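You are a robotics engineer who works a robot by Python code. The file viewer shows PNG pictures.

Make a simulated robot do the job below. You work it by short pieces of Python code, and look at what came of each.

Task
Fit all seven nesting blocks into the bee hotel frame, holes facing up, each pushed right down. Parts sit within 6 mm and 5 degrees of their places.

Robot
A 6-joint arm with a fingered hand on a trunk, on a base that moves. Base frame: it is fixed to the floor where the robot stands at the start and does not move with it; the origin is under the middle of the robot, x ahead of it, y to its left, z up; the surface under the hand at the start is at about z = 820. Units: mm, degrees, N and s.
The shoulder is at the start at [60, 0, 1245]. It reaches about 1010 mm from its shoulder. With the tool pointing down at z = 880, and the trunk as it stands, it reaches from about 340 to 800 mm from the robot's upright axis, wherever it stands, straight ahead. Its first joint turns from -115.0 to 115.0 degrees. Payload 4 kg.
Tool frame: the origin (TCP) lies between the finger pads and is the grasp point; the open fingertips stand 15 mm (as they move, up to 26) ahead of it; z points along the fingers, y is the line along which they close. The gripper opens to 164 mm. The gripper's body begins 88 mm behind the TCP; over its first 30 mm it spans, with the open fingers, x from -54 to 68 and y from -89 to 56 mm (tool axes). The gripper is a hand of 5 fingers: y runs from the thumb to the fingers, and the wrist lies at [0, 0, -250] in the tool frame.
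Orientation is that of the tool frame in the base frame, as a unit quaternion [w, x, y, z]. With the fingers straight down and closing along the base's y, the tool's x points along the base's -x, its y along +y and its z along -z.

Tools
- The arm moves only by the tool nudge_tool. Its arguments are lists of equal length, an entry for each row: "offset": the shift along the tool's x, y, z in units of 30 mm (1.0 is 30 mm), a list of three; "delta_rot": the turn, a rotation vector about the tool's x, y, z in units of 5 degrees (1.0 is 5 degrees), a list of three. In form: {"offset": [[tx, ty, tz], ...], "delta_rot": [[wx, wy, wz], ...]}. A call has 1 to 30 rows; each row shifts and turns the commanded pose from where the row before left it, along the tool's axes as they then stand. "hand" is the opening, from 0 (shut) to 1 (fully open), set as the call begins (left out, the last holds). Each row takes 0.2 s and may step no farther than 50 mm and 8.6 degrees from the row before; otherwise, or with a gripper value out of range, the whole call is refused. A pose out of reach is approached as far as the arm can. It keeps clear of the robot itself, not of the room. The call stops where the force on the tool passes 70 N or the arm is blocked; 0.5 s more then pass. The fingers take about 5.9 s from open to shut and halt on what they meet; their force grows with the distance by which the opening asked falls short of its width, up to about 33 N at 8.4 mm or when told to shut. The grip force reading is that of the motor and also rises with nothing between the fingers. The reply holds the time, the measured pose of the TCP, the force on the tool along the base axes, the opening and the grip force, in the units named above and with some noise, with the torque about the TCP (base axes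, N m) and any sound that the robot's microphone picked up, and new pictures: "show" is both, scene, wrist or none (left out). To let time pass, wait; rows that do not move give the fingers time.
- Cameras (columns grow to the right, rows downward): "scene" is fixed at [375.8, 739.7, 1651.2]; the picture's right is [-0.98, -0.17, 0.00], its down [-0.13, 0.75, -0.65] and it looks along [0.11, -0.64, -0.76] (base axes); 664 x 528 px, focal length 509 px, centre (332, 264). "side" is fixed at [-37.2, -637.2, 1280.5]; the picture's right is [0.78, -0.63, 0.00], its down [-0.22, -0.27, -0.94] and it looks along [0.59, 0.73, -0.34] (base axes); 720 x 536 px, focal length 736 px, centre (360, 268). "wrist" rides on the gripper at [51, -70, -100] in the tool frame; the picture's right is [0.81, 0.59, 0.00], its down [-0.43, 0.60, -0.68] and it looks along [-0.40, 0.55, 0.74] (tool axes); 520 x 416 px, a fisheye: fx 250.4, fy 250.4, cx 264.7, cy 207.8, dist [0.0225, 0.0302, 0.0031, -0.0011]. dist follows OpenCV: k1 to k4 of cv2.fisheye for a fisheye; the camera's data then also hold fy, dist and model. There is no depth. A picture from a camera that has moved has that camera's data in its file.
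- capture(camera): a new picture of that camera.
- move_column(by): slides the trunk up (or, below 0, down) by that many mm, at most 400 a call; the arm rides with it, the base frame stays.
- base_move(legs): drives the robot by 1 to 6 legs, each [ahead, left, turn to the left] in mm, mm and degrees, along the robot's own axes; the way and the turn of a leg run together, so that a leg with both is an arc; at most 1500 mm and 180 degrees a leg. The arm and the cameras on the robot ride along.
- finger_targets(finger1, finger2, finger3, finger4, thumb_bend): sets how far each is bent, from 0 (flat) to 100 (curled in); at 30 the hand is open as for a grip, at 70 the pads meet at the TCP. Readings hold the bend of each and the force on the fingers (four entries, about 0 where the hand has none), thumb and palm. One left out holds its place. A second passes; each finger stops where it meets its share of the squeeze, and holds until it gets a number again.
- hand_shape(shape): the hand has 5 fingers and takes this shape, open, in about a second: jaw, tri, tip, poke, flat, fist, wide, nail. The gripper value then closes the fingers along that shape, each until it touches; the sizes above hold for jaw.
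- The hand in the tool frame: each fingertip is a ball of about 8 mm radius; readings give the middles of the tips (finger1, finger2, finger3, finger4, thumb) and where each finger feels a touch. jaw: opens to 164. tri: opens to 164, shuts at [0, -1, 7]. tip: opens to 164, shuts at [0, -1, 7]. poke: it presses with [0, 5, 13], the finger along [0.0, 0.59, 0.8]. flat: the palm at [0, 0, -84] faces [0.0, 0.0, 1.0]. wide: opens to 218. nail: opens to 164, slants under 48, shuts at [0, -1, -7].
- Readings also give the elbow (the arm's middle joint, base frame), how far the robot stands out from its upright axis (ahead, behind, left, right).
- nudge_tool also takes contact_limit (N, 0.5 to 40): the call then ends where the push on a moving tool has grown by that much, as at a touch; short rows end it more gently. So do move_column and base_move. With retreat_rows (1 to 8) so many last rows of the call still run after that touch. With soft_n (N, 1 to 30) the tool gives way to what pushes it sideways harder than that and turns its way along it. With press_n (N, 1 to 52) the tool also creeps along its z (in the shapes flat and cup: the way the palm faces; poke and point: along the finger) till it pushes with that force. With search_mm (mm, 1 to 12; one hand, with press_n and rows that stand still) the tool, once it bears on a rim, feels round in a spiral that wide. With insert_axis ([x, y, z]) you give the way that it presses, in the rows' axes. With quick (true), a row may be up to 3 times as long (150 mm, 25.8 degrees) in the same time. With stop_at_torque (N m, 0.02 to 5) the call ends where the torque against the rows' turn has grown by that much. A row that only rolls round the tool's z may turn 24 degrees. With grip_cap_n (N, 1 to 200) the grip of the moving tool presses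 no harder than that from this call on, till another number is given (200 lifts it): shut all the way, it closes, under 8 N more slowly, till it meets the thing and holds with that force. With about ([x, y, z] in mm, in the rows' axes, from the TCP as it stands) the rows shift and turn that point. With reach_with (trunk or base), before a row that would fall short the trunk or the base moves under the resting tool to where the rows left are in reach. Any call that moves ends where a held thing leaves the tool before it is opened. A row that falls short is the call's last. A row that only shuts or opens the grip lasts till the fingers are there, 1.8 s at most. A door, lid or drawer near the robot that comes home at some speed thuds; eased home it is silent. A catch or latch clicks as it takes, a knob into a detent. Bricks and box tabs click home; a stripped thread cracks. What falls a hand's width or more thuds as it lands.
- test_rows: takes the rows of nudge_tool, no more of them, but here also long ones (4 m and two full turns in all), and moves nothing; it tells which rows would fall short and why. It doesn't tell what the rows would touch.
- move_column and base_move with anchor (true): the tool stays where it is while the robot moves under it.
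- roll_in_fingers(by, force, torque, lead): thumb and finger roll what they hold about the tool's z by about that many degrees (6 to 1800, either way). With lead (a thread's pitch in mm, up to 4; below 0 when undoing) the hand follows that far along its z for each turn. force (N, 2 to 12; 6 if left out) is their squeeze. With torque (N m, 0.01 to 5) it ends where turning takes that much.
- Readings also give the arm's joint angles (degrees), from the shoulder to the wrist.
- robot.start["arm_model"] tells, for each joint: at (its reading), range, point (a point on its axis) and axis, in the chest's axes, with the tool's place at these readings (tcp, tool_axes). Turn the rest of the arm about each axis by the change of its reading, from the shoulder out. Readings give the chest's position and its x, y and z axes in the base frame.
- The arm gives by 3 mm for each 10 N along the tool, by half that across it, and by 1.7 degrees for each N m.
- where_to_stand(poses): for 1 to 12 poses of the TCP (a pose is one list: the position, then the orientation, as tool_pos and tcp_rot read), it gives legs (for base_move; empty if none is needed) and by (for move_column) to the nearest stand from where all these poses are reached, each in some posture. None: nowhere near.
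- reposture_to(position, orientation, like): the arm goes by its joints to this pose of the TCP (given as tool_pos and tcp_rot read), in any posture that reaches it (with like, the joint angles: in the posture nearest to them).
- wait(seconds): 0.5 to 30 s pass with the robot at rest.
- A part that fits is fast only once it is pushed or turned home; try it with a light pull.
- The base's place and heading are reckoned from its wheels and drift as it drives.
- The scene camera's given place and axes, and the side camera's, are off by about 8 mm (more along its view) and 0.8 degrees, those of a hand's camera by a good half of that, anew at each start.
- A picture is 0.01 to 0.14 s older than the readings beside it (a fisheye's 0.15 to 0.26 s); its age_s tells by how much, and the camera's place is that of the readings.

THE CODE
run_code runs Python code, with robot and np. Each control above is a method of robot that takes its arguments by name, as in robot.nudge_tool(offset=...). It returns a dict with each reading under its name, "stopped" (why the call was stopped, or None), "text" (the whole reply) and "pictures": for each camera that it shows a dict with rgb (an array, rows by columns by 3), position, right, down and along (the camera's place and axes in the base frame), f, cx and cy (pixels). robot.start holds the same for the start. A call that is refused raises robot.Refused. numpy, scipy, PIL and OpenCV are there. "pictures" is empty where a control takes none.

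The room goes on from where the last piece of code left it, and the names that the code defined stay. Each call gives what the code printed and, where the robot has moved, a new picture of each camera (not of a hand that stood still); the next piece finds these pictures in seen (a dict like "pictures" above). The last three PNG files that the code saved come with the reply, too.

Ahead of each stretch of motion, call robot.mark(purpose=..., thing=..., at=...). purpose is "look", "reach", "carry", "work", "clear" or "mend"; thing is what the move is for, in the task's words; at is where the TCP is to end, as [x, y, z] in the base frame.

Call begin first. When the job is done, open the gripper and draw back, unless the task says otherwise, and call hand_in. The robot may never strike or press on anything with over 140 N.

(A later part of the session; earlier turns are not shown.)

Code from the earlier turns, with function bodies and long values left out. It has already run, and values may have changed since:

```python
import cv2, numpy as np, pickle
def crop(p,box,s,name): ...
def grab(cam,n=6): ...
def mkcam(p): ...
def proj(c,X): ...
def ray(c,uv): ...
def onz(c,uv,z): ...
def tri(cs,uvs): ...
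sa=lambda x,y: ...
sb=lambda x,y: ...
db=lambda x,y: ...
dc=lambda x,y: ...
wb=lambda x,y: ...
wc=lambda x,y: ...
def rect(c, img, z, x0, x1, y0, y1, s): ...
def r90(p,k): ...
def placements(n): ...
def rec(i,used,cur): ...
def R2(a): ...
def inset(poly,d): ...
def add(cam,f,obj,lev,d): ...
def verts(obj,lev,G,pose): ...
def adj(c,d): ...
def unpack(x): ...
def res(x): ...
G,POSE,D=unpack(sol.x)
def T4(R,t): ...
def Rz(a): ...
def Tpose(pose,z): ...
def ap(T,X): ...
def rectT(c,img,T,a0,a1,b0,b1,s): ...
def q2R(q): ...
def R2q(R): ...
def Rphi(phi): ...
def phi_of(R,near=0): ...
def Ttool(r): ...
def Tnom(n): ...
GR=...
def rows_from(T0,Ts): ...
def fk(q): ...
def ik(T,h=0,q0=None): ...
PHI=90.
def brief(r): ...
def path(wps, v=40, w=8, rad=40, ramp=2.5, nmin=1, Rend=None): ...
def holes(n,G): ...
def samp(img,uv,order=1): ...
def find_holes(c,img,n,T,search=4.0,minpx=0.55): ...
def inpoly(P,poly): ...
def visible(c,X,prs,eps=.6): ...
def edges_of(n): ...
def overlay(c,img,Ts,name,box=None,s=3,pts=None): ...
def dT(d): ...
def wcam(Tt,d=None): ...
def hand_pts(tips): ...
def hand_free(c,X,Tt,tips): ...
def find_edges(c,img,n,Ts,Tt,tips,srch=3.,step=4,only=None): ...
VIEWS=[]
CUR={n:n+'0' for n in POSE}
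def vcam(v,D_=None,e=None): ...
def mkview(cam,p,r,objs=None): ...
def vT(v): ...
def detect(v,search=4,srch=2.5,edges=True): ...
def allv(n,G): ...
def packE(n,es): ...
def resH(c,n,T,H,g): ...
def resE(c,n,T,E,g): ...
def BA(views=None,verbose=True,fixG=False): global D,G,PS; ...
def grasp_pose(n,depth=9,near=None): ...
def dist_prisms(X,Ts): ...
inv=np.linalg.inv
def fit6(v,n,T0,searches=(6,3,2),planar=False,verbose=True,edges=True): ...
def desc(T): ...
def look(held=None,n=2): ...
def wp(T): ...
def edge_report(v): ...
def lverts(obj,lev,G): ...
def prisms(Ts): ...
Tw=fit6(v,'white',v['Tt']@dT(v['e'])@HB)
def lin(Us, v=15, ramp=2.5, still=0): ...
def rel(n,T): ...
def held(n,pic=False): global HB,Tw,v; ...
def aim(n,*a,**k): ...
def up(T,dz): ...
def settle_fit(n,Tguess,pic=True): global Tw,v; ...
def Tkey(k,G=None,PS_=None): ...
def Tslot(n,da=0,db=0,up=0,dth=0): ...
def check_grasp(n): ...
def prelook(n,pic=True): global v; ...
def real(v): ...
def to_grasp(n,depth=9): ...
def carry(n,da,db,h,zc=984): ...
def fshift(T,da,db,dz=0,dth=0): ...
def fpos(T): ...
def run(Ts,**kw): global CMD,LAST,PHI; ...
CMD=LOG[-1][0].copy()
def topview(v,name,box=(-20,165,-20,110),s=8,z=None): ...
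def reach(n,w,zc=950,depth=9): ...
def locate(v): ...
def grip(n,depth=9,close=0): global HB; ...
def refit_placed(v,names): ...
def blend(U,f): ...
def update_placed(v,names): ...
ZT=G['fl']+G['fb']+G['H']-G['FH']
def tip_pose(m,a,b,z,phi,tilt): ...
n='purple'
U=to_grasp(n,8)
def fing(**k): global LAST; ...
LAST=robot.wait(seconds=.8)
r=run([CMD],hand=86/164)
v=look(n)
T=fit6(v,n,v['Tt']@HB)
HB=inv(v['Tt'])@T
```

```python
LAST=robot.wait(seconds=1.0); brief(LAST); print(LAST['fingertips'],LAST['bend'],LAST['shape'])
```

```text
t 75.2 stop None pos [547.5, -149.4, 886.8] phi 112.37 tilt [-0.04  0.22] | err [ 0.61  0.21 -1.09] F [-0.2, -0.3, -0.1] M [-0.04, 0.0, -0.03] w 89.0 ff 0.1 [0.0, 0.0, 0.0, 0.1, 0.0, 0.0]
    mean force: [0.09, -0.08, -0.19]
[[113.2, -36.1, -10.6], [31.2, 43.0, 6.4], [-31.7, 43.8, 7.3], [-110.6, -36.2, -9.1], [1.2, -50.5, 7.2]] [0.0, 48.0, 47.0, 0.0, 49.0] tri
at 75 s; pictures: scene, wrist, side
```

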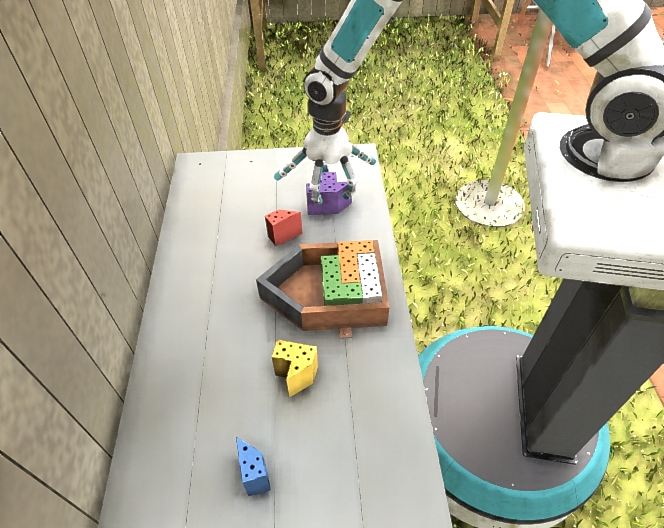

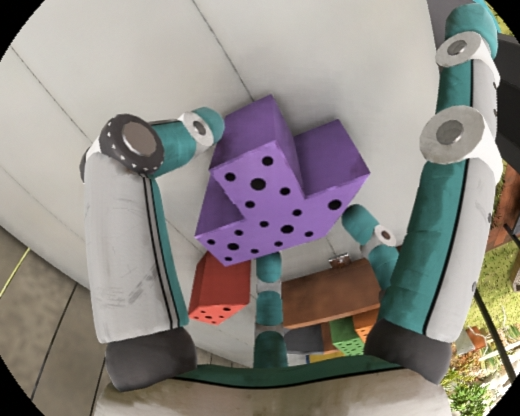

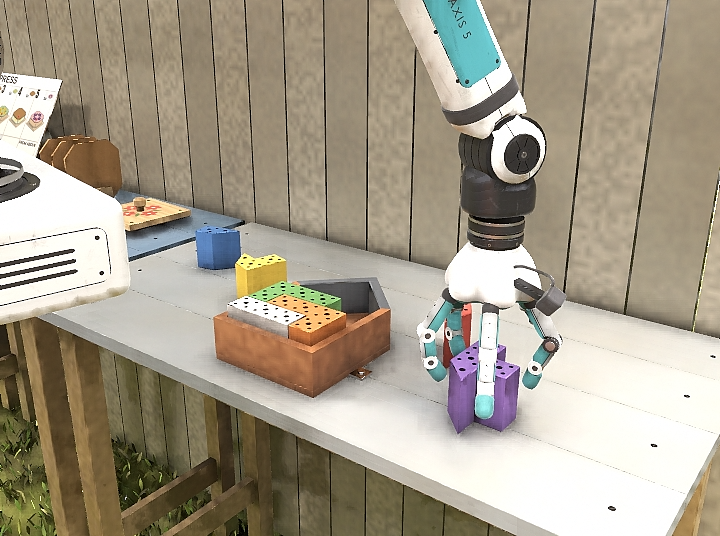

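```python
v=look(n); T=fit6(v,n,v['Tt']@HB); HB=inv(v['Tt'])@T; print(ap(inv(HB),[[0,0,0]]+LAST['fingertips']))
d=ap(HB,[34.2,20.4,-1.5])[0]; print(d)
U=CMD@T4(np.eye(3),d)
robot.mark(purpose='reach',thing='purple nesting block',at=U[:3,3].tolist())
r=run([U,U,U],hand=0); print(r['fingertips'],r['bend'])
HB=T4(np.eye(3),-d)@HB; held(n); print(ap(inv(HB),LAST['fingertips']))
```

```text
fit wrist purple 16 holes rms 0.06 edges 198 0.34
[[ 37.62  19.13  -1.18]
 [ 92.27 -86.39   9.19]
 [  0.47 -18.86  -7.56]
 [-10.91  43.01  -8.37]
 [ 54.7  134.23   8.02]
 [ 87.59  26.45  -8.46]]
[-1.83  3.15  0.32]
t 76.3 stop None pos [548.0, -146.3, 886.8] phi 112.37 tilt [-0.04  0.22] | err [ 0.6  -0.3  -0.77] F [-0.9, -0.3, -0.4] M [-0.01, -0.04, -0.01] w 72.2 ff 14.6 [0.1, 1.5, 1.5, 0.0, 3.2, 0.0]
    mean force: [-0.14, 0.04, 0.01]
    touch: [-, [22.1, 30.9, 6.9], [-24.4, 29.2, 7.3], -, [-0.8, -37.9, 7.1]]
[[113.2, -36.1, -10.6], [26.2, 35.3, 7.5], [-25.3, 36.2, 7.3], [-110.6, -36.2, -9.1], [-0.2, -44.4, 7.1]] [0.0, 52.0, 52.0, 0.0, 53.0]
 fit wrist purple 16 holes rms 0.06 edges 193 0.37
 view e [ 0.25 -0.11 -0.14  0.03 -0.05 -0.03] {'red': (3, 0.12)} {'F': 54, 'green': 11, 'orange': 3, 'red': 36}
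 in hand pos [13.77 38.45 -0.97] yaw -80.34 tilt [-0.09  0.11]
purple: top da 217.44 db -31.56 up -10.20 yaw 179.22 tilt [0.08 0.01] bottom [217.35 -31.57]
[[ 90.2  -85.52   9.33]
 [  5.17 -11.71  -8.49]
 [ -4.36  38.9   -8.21]
 [ 52.73 135.13   8.18]
 [ 79.31  27.69  -8.21]]
at 76 s; pictures: scene, wrist, side
```

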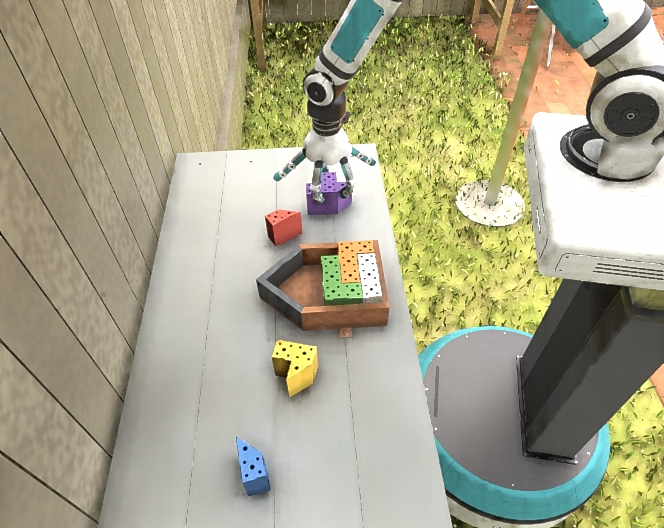

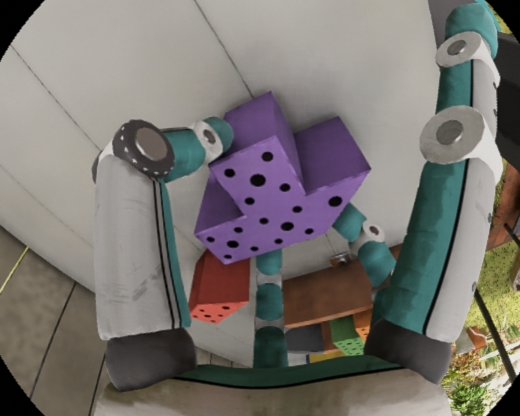

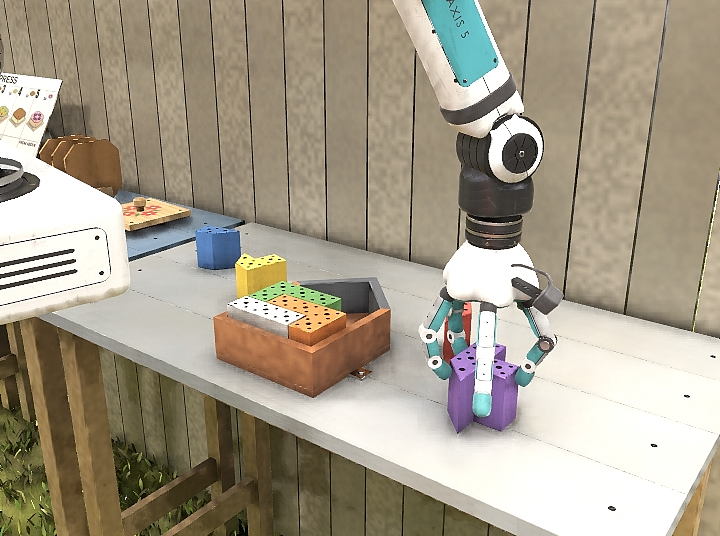

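```python
LAST=robot.wait(seconds=.8); brief(LAST); print(LAST['fingertips'],LAST['bend']); held(n)
if LAST['finger forces'][4]>9: carry(n,2.5,3,76,988)
```

```text
t 77.1 stop None pos [548.0, -146.5, 886.4] phi 112.37 tilt [-0.04  0.22] | err [ 0.6  -0.5  -1.17] F [0.5, -0.2, 0.6] M [-0.02, 0.02, -0.01] w 71.3 ff 15.1 [0.0, 8.6, 7.2, 0.0, 14.0, 0.0]
    mean force: [-0.03, -0.22, -0.11]
    touch: [-, [21.8, 32.0, 5.7], [-25.6, 31.6, 5.7], -, [-0.9, -37.5, 5.7]]
[[100.7, -33.6, -1.2], [24.8, 35.3, 6.4], [-26.1, 35.8, 5.5], [-96.1, -31.1, 2.6], [-0.2, -41.3, 5.8]] [16.0, 53.0, 52.0, 20.0, 53.0]
 fit wrist purple 16 holes rms 0.06 edges 189 0.37
 view e [ 0.17  0.22 -0.08  0.03 -0.04 -0.03] {'red': (3, 0.1)} {'F': 52, 'green': 11, 'orange': 1, 'red': 29}
 in hand pos [12.81 39.08 -1.48] yaw -79.89 tilt [-0.1   0.19]
purple: top da 216.73 db -30.96 up -10.10 yaw 178.78 tilt [0.01 0.01] bottom [216.72 -30.98]
28 [542.87  86.46 972.58 -66.37]
t 82.8 stop None pos [543.6, 87.4, 971.2] phi -66.23 tilt [0.09 0.14] | err [ 0.73  0.94 -1.38] F [-0.3, -0.7, -2.4] M [0.01, 0.03, -0.05] w 71.1 ff 14.2 [0.0, 8.2, 8.2, 0.1, 15.4, 0.0]
    mean force: [0.23, -0.14, -1.67]
    touch: [-, [22.3, 29.7, 5.6], [-25.2, 30.4, 5.9], -, [-0.7, -36.8, 5.9]]
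[[98.2, -31.6, 1.1], [26.1, 35.3, 5.6], [-26.1, 35.8, 5.5], [-96.3, -31.4, 3.2], [-0.2, -41.3, 5.8]]
 fit wrist purple 15 holes rms 0.05 edges 183 0.40
 view e [ 0.3   0.46 -0.35 -0.11 -0.14  0.15] {'green': (14, 0.06), 'orange': (1, 0.11), 'white': (5, 0.12), 'red': (2, 0.2)} {'F': 146, 'green': 84, 'orange': 15, 'white': 25, 'red': 26}
 in hand pos [12.06 38.83 -1.22] yaw -79.32 tilt [0.13 0.23]
purple: top da 1.79 db 3.82 up 74.79 yaw -0.58 tilt [0.18 0.17] bottom [1.57 3.62]
at 83 s; pictures: scene, wrist, side, a.png
```

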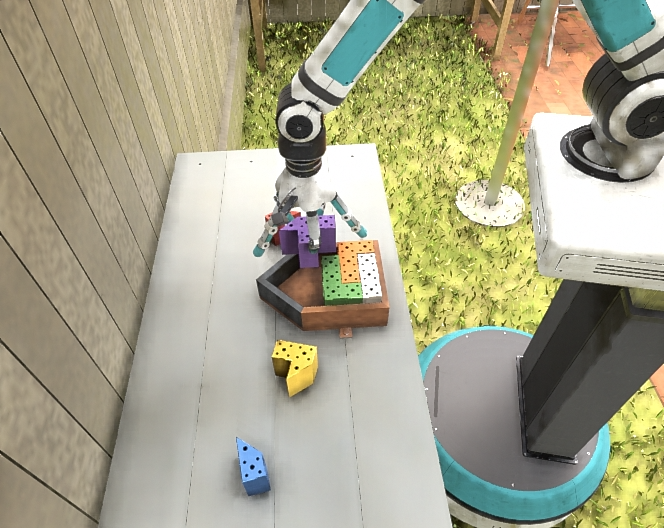

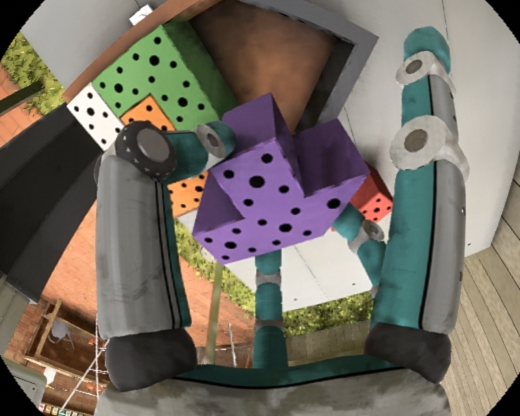

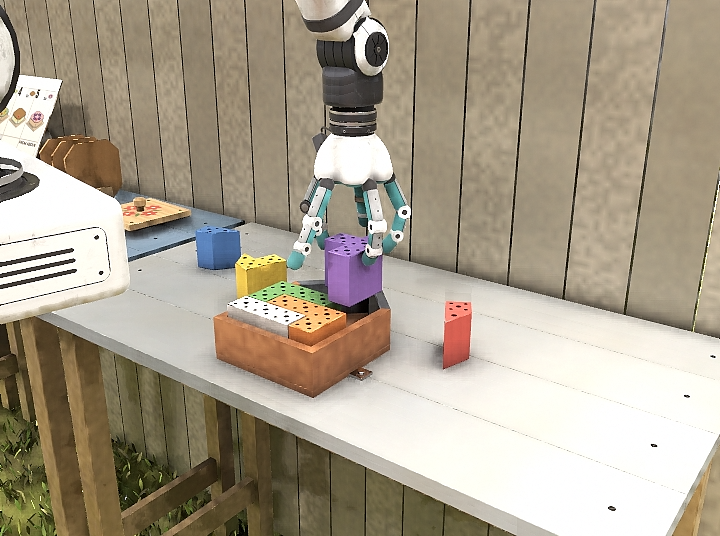

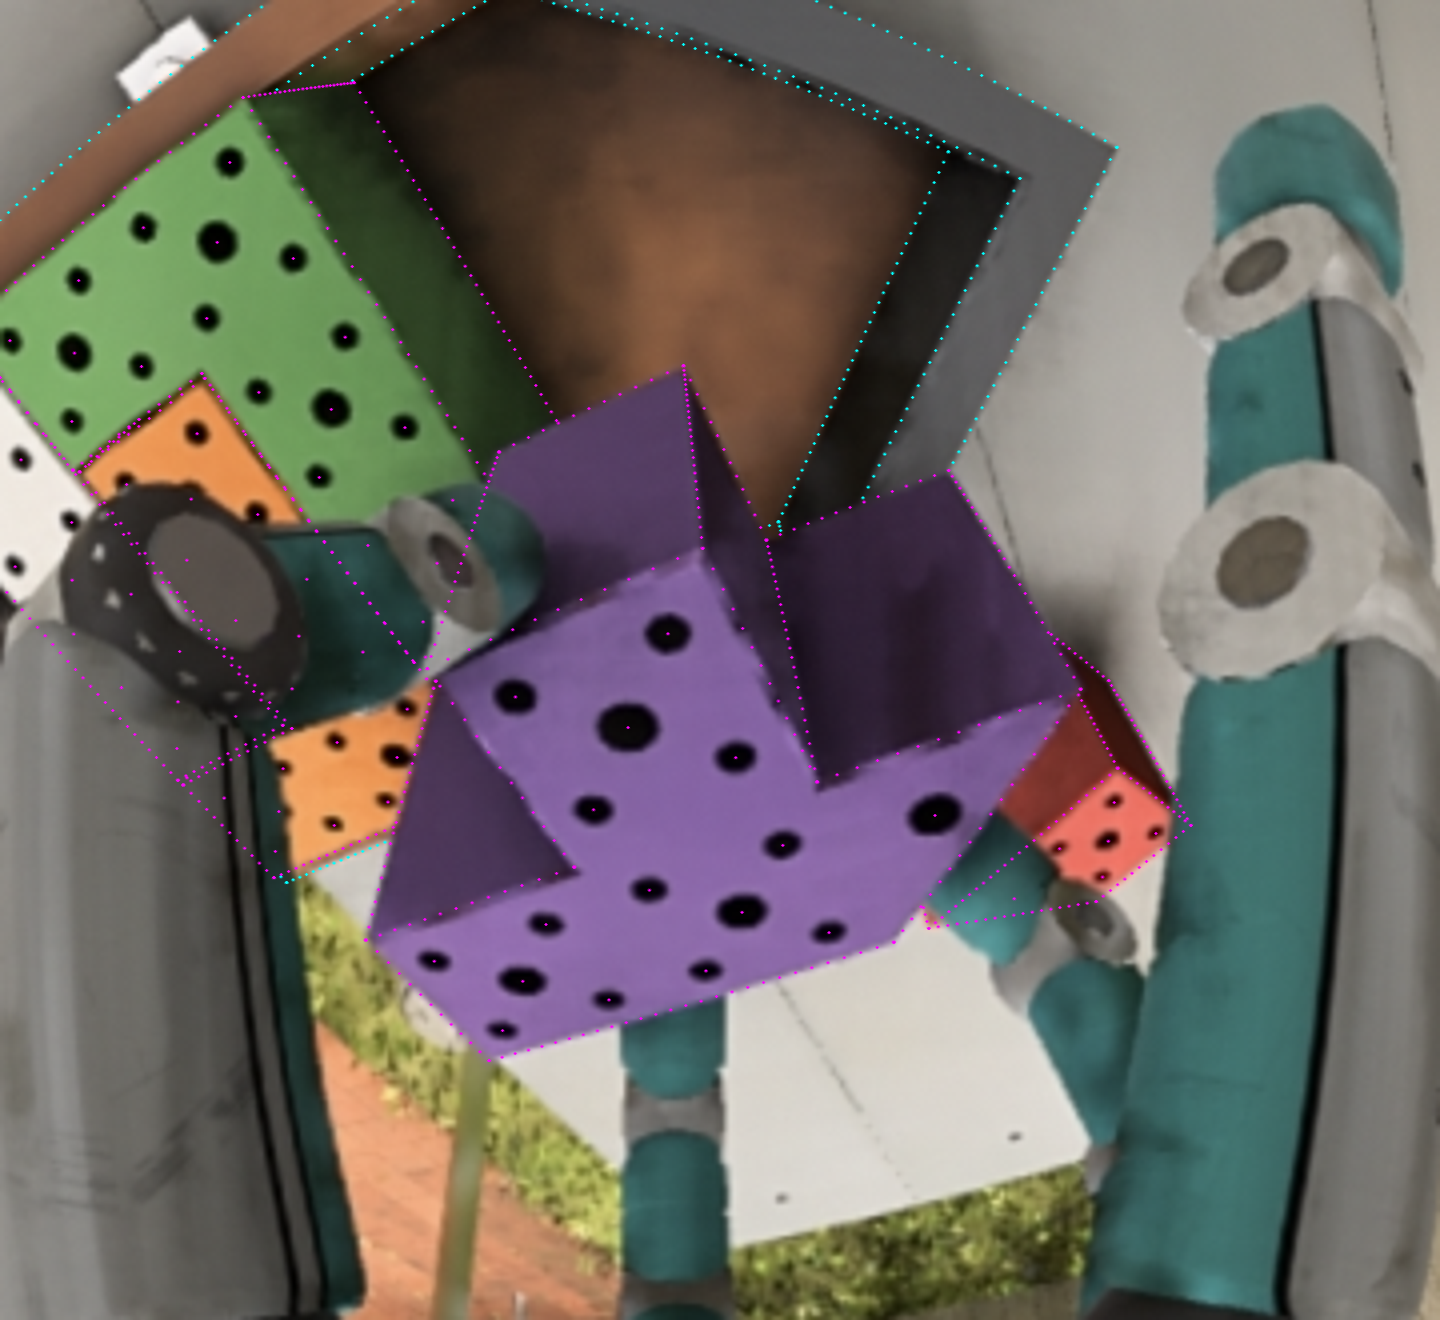

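```python
VIEWS.append(v)
r=run([aim(n,1.1,1.8,73),aim(n,.8,.9,70),aim(n,.6,.6,66),aim(n,.2,.1,61.5),aim(n,0,-.1,57.5)]+[aim(n,-.1,-.2,55)]*3,contact_limit=4); held(n,True); refit_placed(v,['green'])
```

```text
t 84.9 stop None pos [539.0, 88.4, 952.4] phi -65.65 tilt [0.11 0.02] | err [ 0.56  0.99 -0.4 ] F [-0.1, -0.9, -1.8] M [0.04, 0.01, 0.03] w 71.1 ff 15.4 [0.0, 8.1, 8.2, 0.1, 14.8, 0.0]
    mean force: [-0.11, 0.21, -1.59]
    touch: [-, [23.0, 30.4, 5.8], [-25.3, 30.1, 6.0], -, [0.0, -37.2, 5.4]]
 fit wrist purple 16 holes rms 0.07 edges 177 0.38
 view e [ 0.14  0.08  1.09  0.08 -0.12  0.11] {'green': (12, 0.07), 'white': (5, 0.11)} {'F': 116, 'green': 83, 'orange': 7, 'white': 26, 'red': 25}
 in hand pos [11.75 39.04 -1.17] yaw -79.10 tilt [0.14 0.25]
purple: top da -0.37 db -0.72 up 54.51 yaw -0.17 tilt [0.28 0.2 ] bottom [-0.69 -0.96]
  now green: top da -0.28 db -1.61 up -0.00 yaw 0.15 tilt [-0. -0.] bottom [-0.28 -1.61]
at 85 s; pictures: scene, wrist, side, a.png
```

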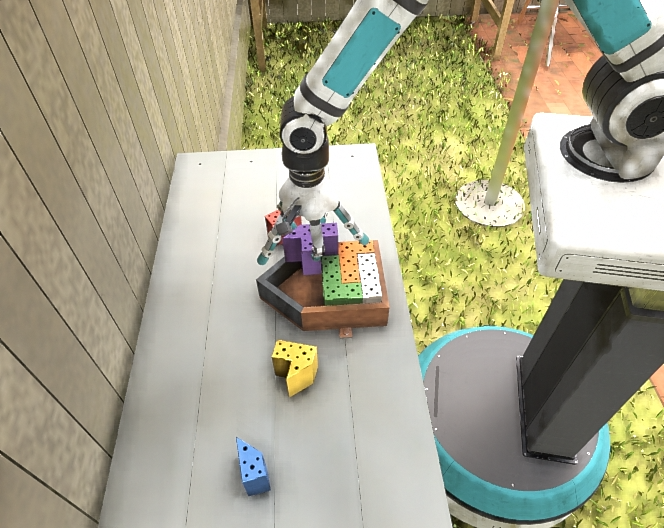

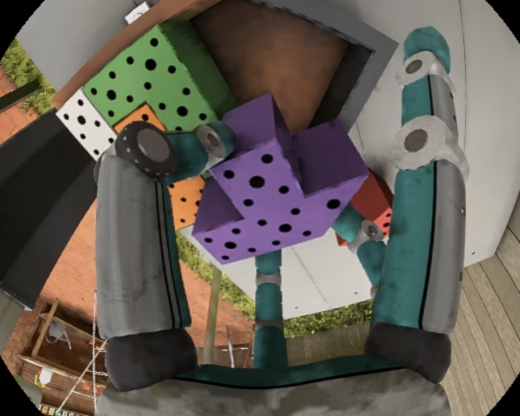

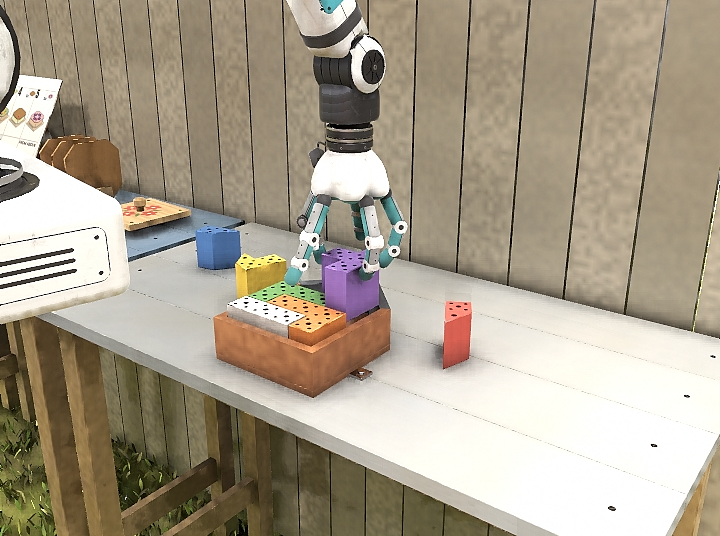

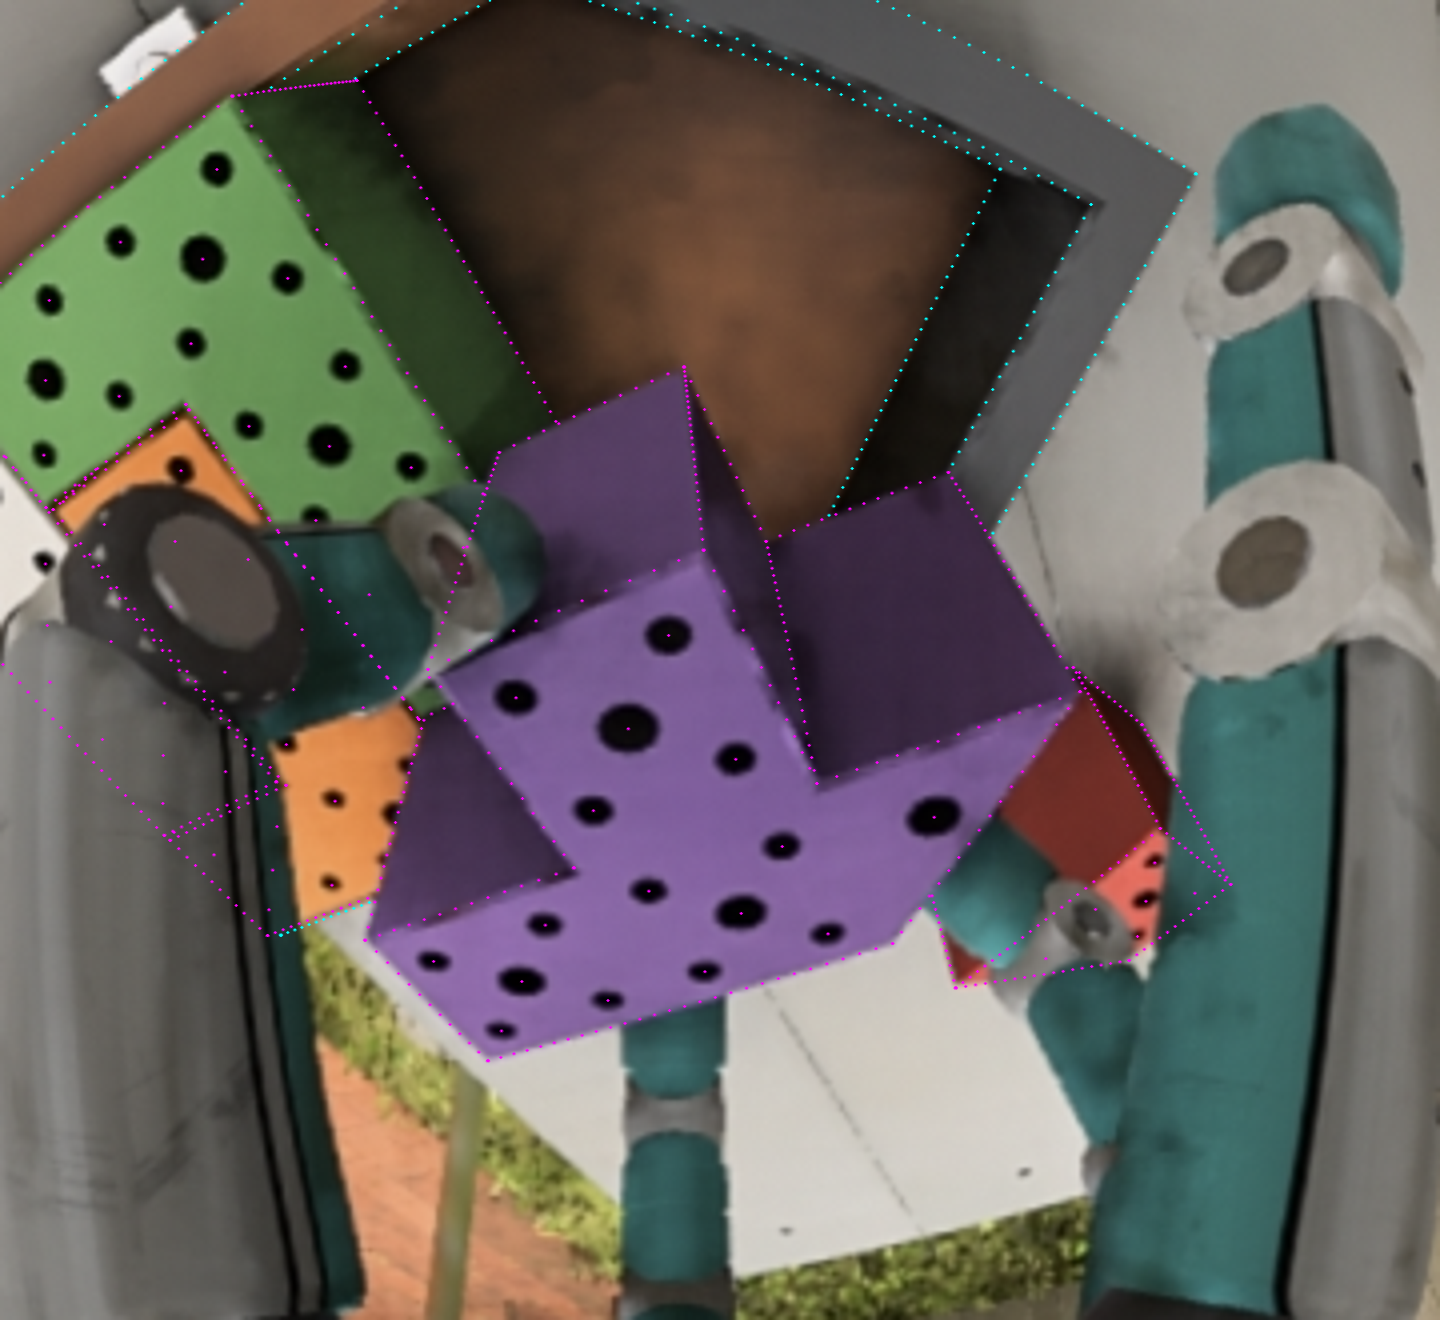

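```python
VIEWS.append(v)
r=run(lin([aim(n,-.1,-.4,50),aim(n,.5,-.8,32),aim(n,1,-1.3,14.5)],v=5,ramp=2,still=2),contact_limit=5); held(n); refit_placed(v,['green'])
if not r['stopped']:
    r=run([CMD],hand=79/164); print(r['fingertips'])
    settle_fit(n,Tslot(n)); refit_placed(v,['green'])
```

```text
t 87.7 stop None pos [538.3, 86.7, 913.5] phi -65.65 tilt [ 0.52 -0.24] | err [0.12 0.73 0.72] F [-0.4, 1.3, -0.6] M [0.09, 0.03, 0.02] w 71.1 ff 15.4 [0.0, 8.0, 8.0, 0.0, 15.3, 0.0]
    mean force: [-0.23, 0.85, -1.78]
    touch: [-, [24.1, 31.2, 5.8], [-25.1, 29.8, 6.6], -, [-1.6, -37.6, 5.8]]
 fit wrist purple 15 holes rms 0.06 edges 160 0.43
 view e [ 1.39  0.24  0.39 -0.06 -0.02  0.09] {'green': (12, 0.1), 'white': (6, 0.13)} {'F': 92, 'green': 95, 'orange': 3, 'white': 35, 'red': 28}
 in hand pos [11.8  38.96 -1.16] yaw -79.19 tilt [-0.02  0.38]
purple: top da 0.99 db -0.56 up 16.31 yaw -0.07 tilt [-0.04 -0.39] bottom [ 1.03 -0.1 ]
  now green: top da -0.27 db -1.65 up -0.00 yaw 0.14 tilt [ 0. -0.] bottom [-0.27 -1.65]
t 89.2 stop None pos [538.5, 86.4, 913.4] phi -65.65 tilt [ 0.54 -0.35] | err [0.32 0.43 0.62] F [-0.4, 0.3, 0.3] M [0.02, 0.02, -0.01] w 79.5 ff 0.1 [0.0, 0.1, 0.0, 0.1, 0.0, 0.0]
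    mean force: [-0.26, 0.52, -0.24]
[[111.9, -35.1, -10.0], [27.5, 37.6, 6.4], [-27.8, 38.8, 6.0], [-111.0, -35.8, -9.4], [0.1, -48.5, 6.1]]
 view e [ 1.53  0.24  0.64 -0.05 -0.07  0.08] {'green': (10, 0.16), 'orange': (2, 0.47), 'white': (5, 0.07)} {'F': 105, 'green': 93, 'orange': 18, 'white': 29, 'red': 44}
 fit wrist purple 15 holes rms 0.03 edges 149 0.53
purple: top da -1.13 db -1.46 up -0.18 yaw -0.34 tilt [ 0.23 -0.05] bottom [-1.41 -1.4 ]
 fit scene purple 9 holes rms 0.06 edges 32 0.50
    purple: top da -0.14 db -1.52 up -1.10 yaw -0.27 tilt [-0.2   0.05] bottom [ 0.1  -1.58]
 fit side purple 13 holes rms 0.06 edges 25 0.60
    purple: top da -3.70 db 1.81 up -1.77 yaw -0.26 tilt [0.01 0.05] bottom [-3.71  1.75]
  now green: top da -0.28 db -1.66 up -0.00 yaw 0.08 tilt [ 0. -0.] bottom [-0.28 -1.66]
at 89 s; pictures: scene, wrist, side, a.png
```

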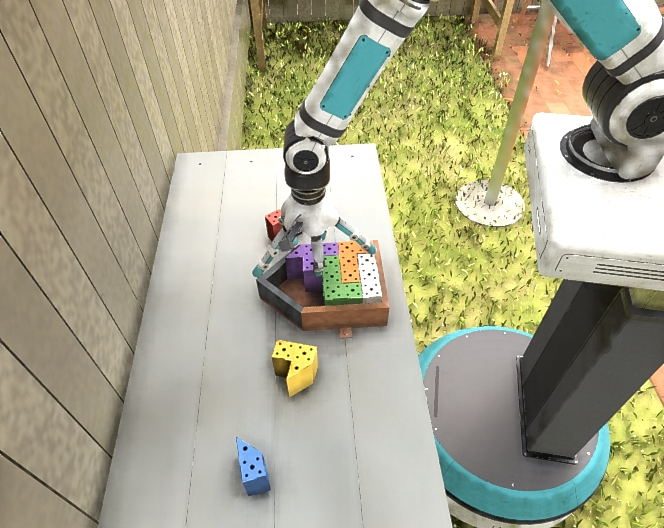

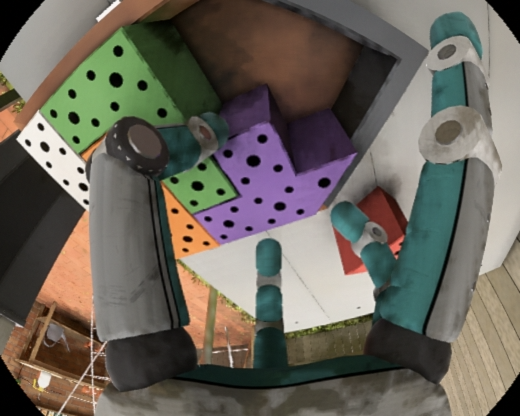

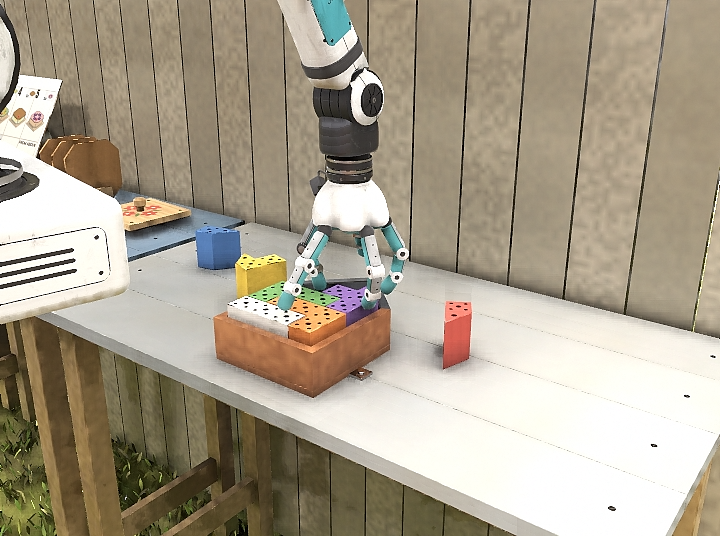

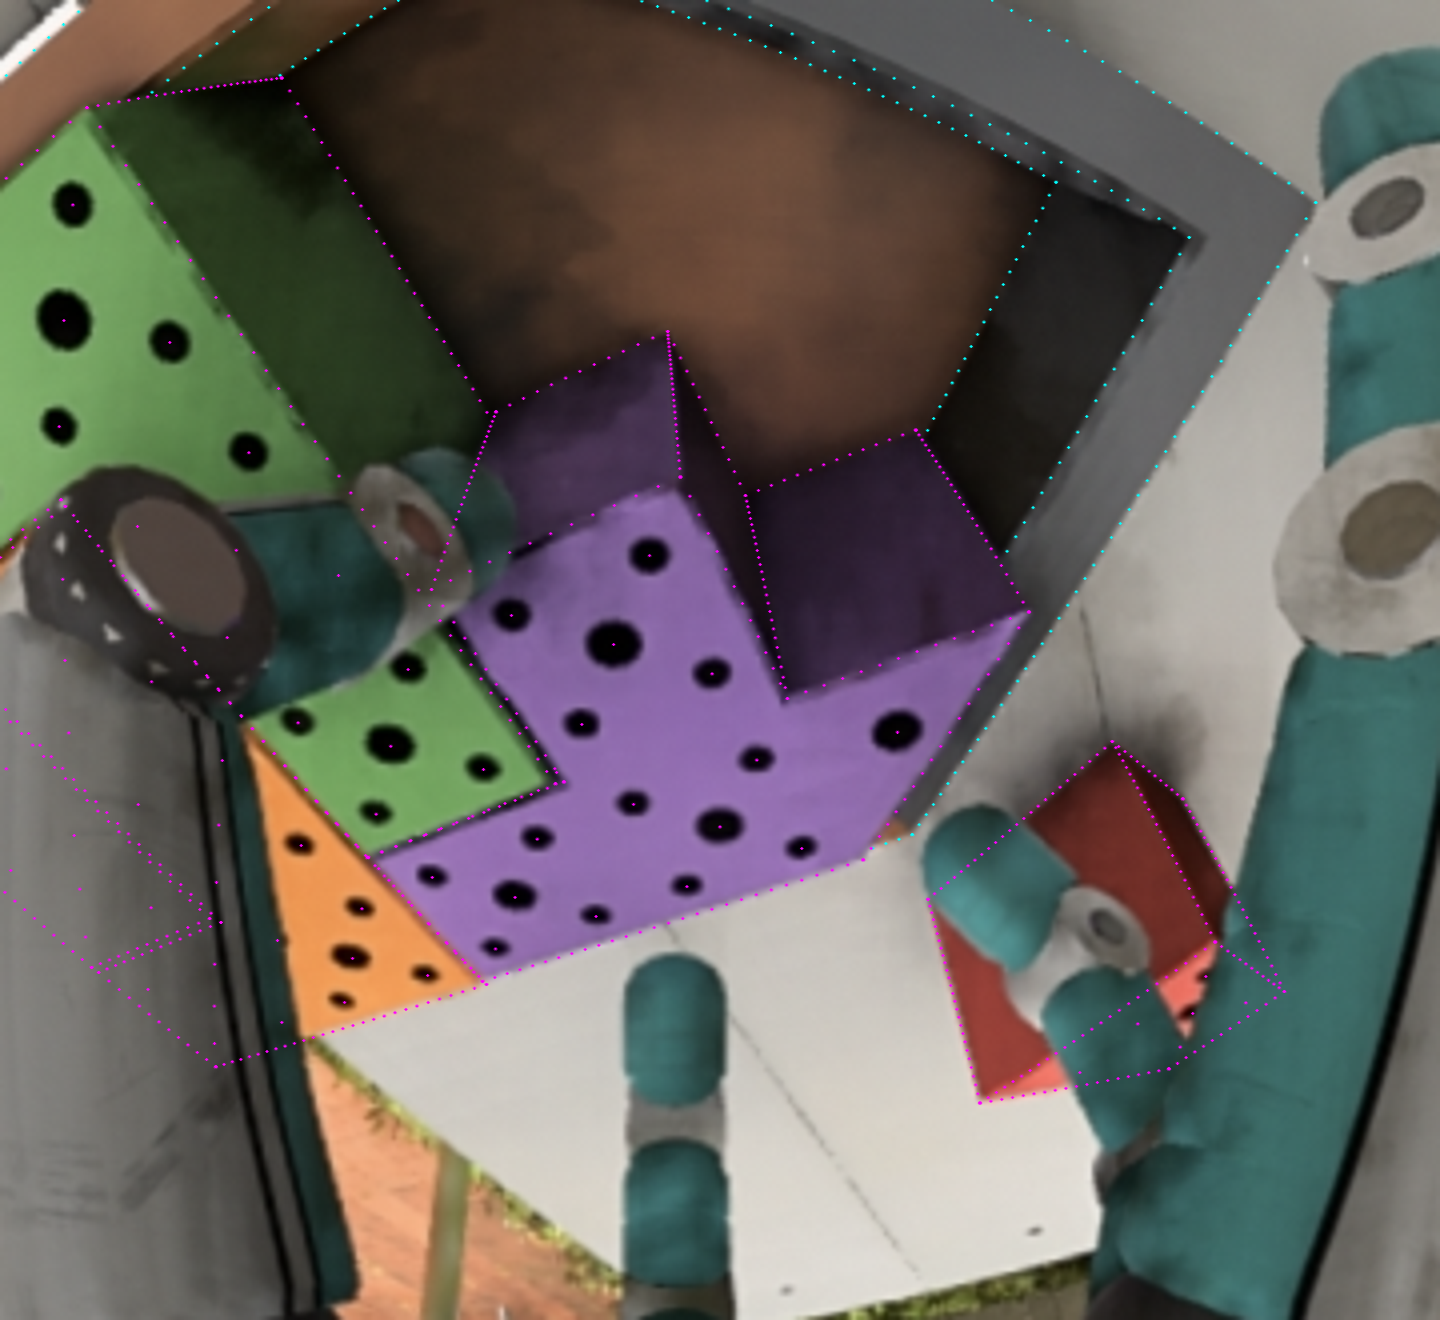

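```python
VIEWS.append(v)
def ftips(v): return ap(inv(Tkey('F0'))@real(v),v['tips'])-[0,0,ZT]
tp=ftips(v); print(tp)
face=2*G['p']+G['s']-1.13
th=tp[4]
def tipto(a,b,z): return fshift(CMD,a-th[0],b-th[1],z-th[2])
Us=[tipto(face-11,th[1]+4,7.5),tipto(face-10.5,119,3.5)]+[tipto(face-10.5+7.2*t,119,3.5-2*t) for t in (.35,.7,1,1,1)]
robot.mark(purpose='work',thing='purple nesting block',at=Us[-1][:3,3].tolist())
r=run(Us,contact_limit=6)
settle_fit(n,Tslot(n)); refit_placed(v,['green']); print(ftips(v))
```

```text
[[ 53.18 227.5   24.79]
 [140.5  158.25   8.72]
 [151.99 104.15   8.86]
 [ 94.09   8.39  23.07]
 [ 61.03 115.27   8.  ]]
t 91.1 stop None pos [543.8, 81.5, 905.7] phi -65.76 tilt [ 0.43 -0.38] | err [ 0.41  1.26 -0.58] F [-1.5, 3.3, 0.4] M [0.04, 0.03, -0.03] w 80.6 ff 0.0 [0.0, 0.1, 0.1, 0.1, 3.6, 0.1]
    mean force: [-0.51, 2.89, 0.46]
    touch: [-, -, -, -, [-1.7, -43.7, 7.2]]
 view e [ 0.42  0.02 -0.41 -0.04  0.04  0.05] {'green': (11, 0.11), 'orange': (1, 0.59), 'white': (6, 0.08)} {'F': 94, 'green': 91, 'orange': 12, 'white': 36, 'red': 45}
 fit wrist purple 15 holes rms 0.05 edges 151 0.40
purple: top da 0.96 db -1.63 up -0.11 yaw -0.06 tilt [ 0.08 -0.06] bottom [ 0.87 -1.55]
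 fit scene purple 8 holes rms 0.05 edges 33 0.48
    purple: top da 2.20 db -1.59 up -1.40 yaw 0.09 tilt [0.11 0.28] bottom [ 2.07 -1.92]
 fit side purple 14 holes rms 0.08 edges 28 0.43
    purple: top da 1.99 db -2.87 up 0.72 yaw 0.06 tilt [0.17 0.08] bottom [ 1.79 -2.97]
  now green: top da -0.30 db -1.69 up -0.00 yaw 0.08 tilt [ 0. -0.] bottom [-0.3  -1.69]
[[ 58.23 231.26  18.85]
 [146.53 161.08   2.04]
 [157.95 106.96   2.18]
 [100.05   9.97  18.13]
 [ 65.43 117.92   0.75]]
at 91 s; pictures: scene, wrist, side, a.png
```

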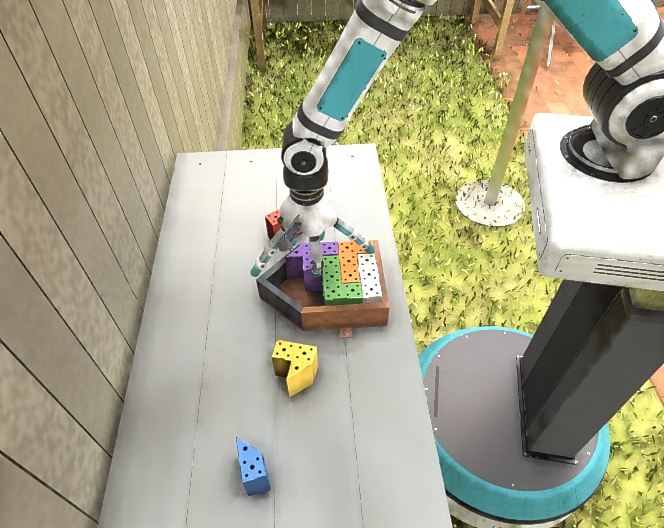

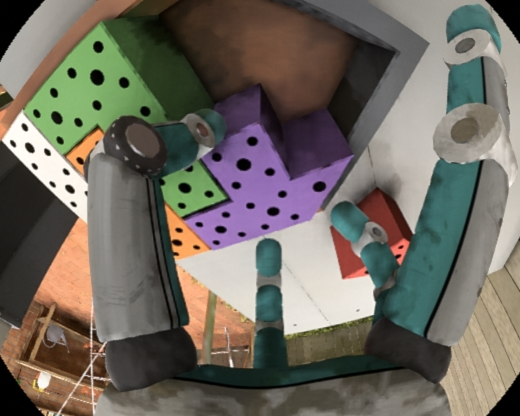

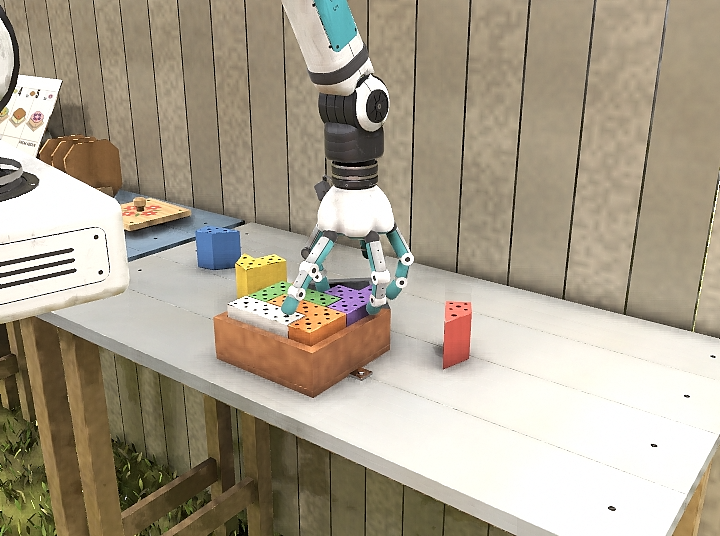

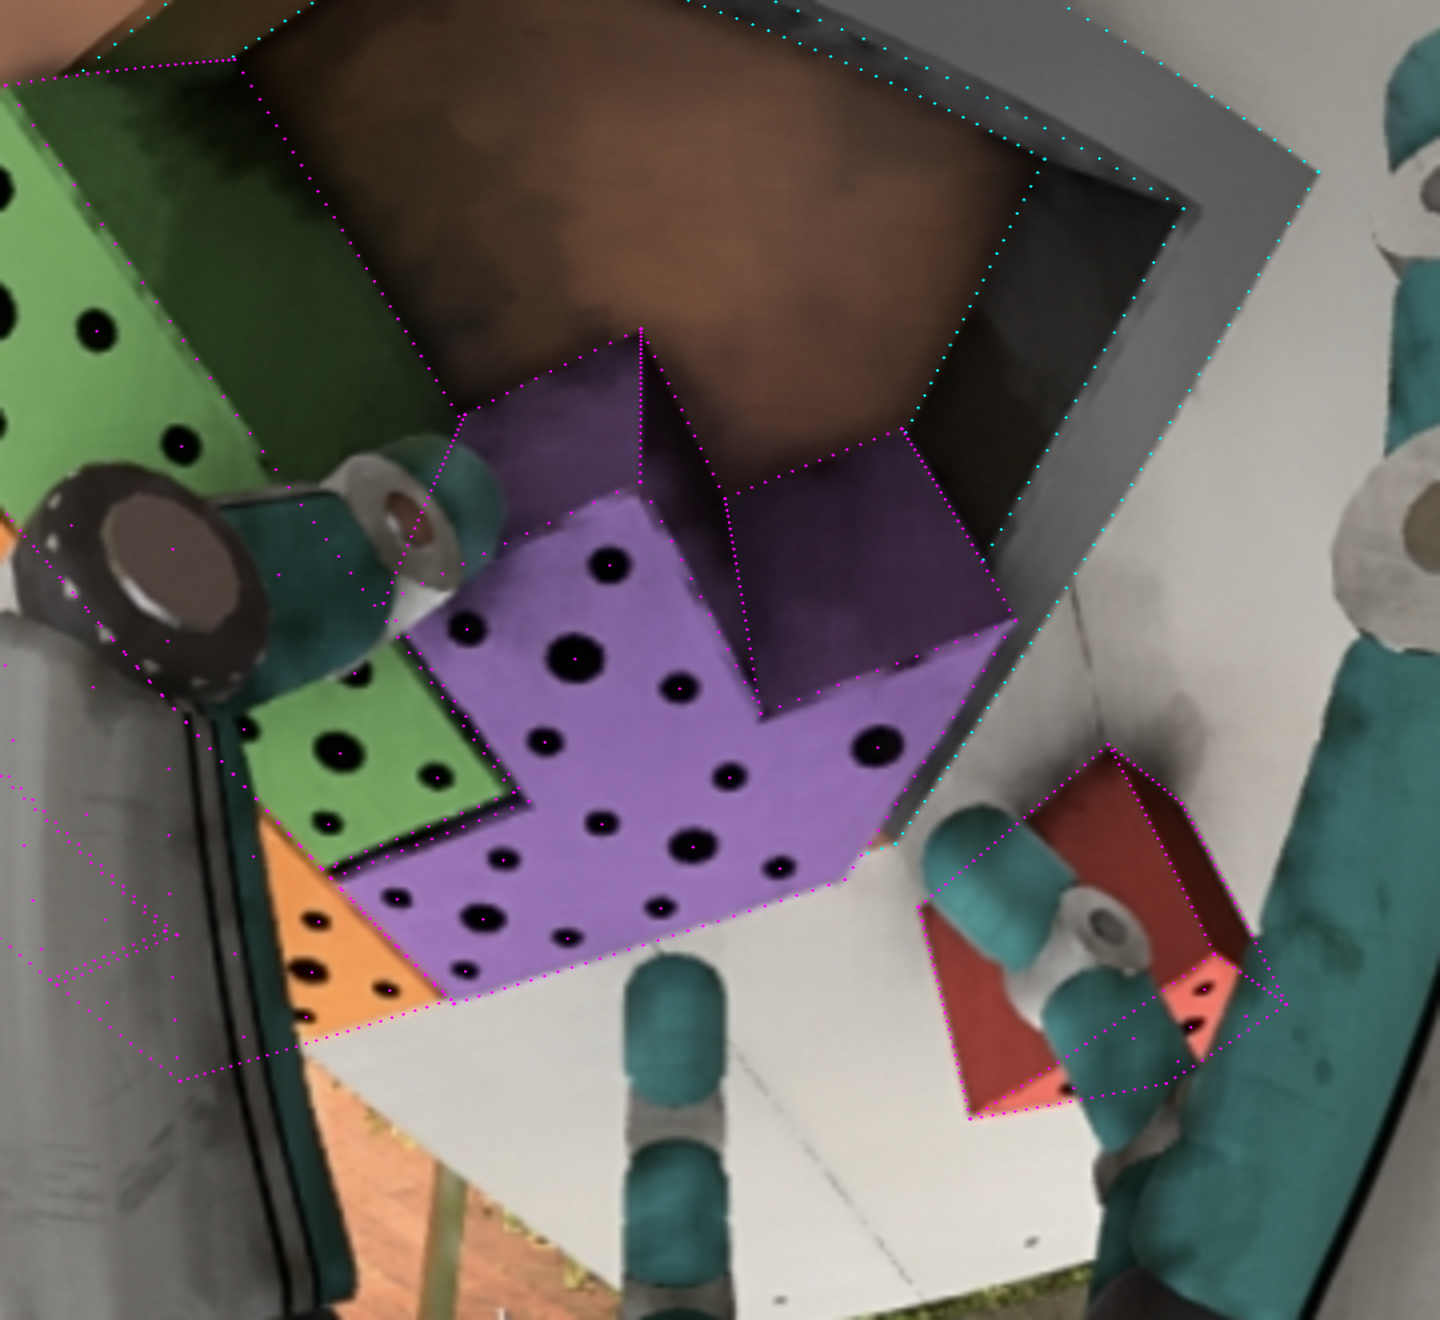

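```python
VIEWS.pop(); VIEWS.append(v)
n='yellow'; GR[n]=((4.5,40.3),45); check_grasp(n)
g=grasp_pose(n,9.5); g0=np.r_[fshift(CMD,-6,0)[:3,3],PHI]
robot.mark(purpose='reach',thing=n+' nesting block',at=g[:3].tolist())
Ts=path([np.r_[g0[:2],950,g0[3]],np.r_[g[:2],950,g[3]],g+[0,0,30,0]],v=32,w=8.3,rad=35,ramp=3); Ts+=[Ts[-1]]*2; print(len(Ts),g)
r=run(Ts); print(r['fingertips']); prelook(n); print(real(v)[:3,3]-CMD[:3,3])
```

```text
yellow [534.22 310.93 886.31 -47.16] 
 f1 [(45.0, 'blue'), (49.8, 'blue'), (55.8, 'blue'), (60.8, 'blue'), (64.4, 'blue'), (61.1, 'yellow')] 
 f4 [(68.9, 'yellow'), (61.8, 'yellow'), (54.8, 'yellow'), (49.2, 'yellow'), (45.2, 'yellow'), (41.3, 'yellow')]
13 [534.22 310.93 885.81 -47.16]
t 93.8 stop None pos [531.9, 312.1, 915.1] phi -47.08 tilt [-0.15  0.06] | err [-2.32  1.17 -0.71] F [0.2, 0.4, -0.1] M [0.01, 0.01, -0.01] w 78.4 ff 0.2 [0.1, 0.0, 0.2, 0.0, 0.0, 0.0]
    mean force: [-0.17, -0.21, -0.2]
[[112.9, -36.0, -10.7], [27.5, 37.6, 6.4], [-27.8, 38.8, 6.0], [-112.3, -35.9, -11.1], [-0.4, -47.2, 6.9]]
 view e [ 0.6   1.68 -0.68 -0.12 -0.27 -0.1 ] {'green': (9, 0.1), 'purple': (3, 0.37), 'yellow': (11, 0.08)} {'F': 110, 'green': 19, 'orange': 2, 'purple': 29, 'yellow': 117, 'red': 25}
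 TCP in block [[ 4.18 39.55 27.47]]
 tips [(43.3, 'blue'), (14.4, 'yellow'), (16.0, 'yellow'), (70.2, 'yellow'), (16.8, 'yellow')]
[-0.74  0.35 -0.03]
at 94 s; pictures: scene, wrist, side, a.png
```

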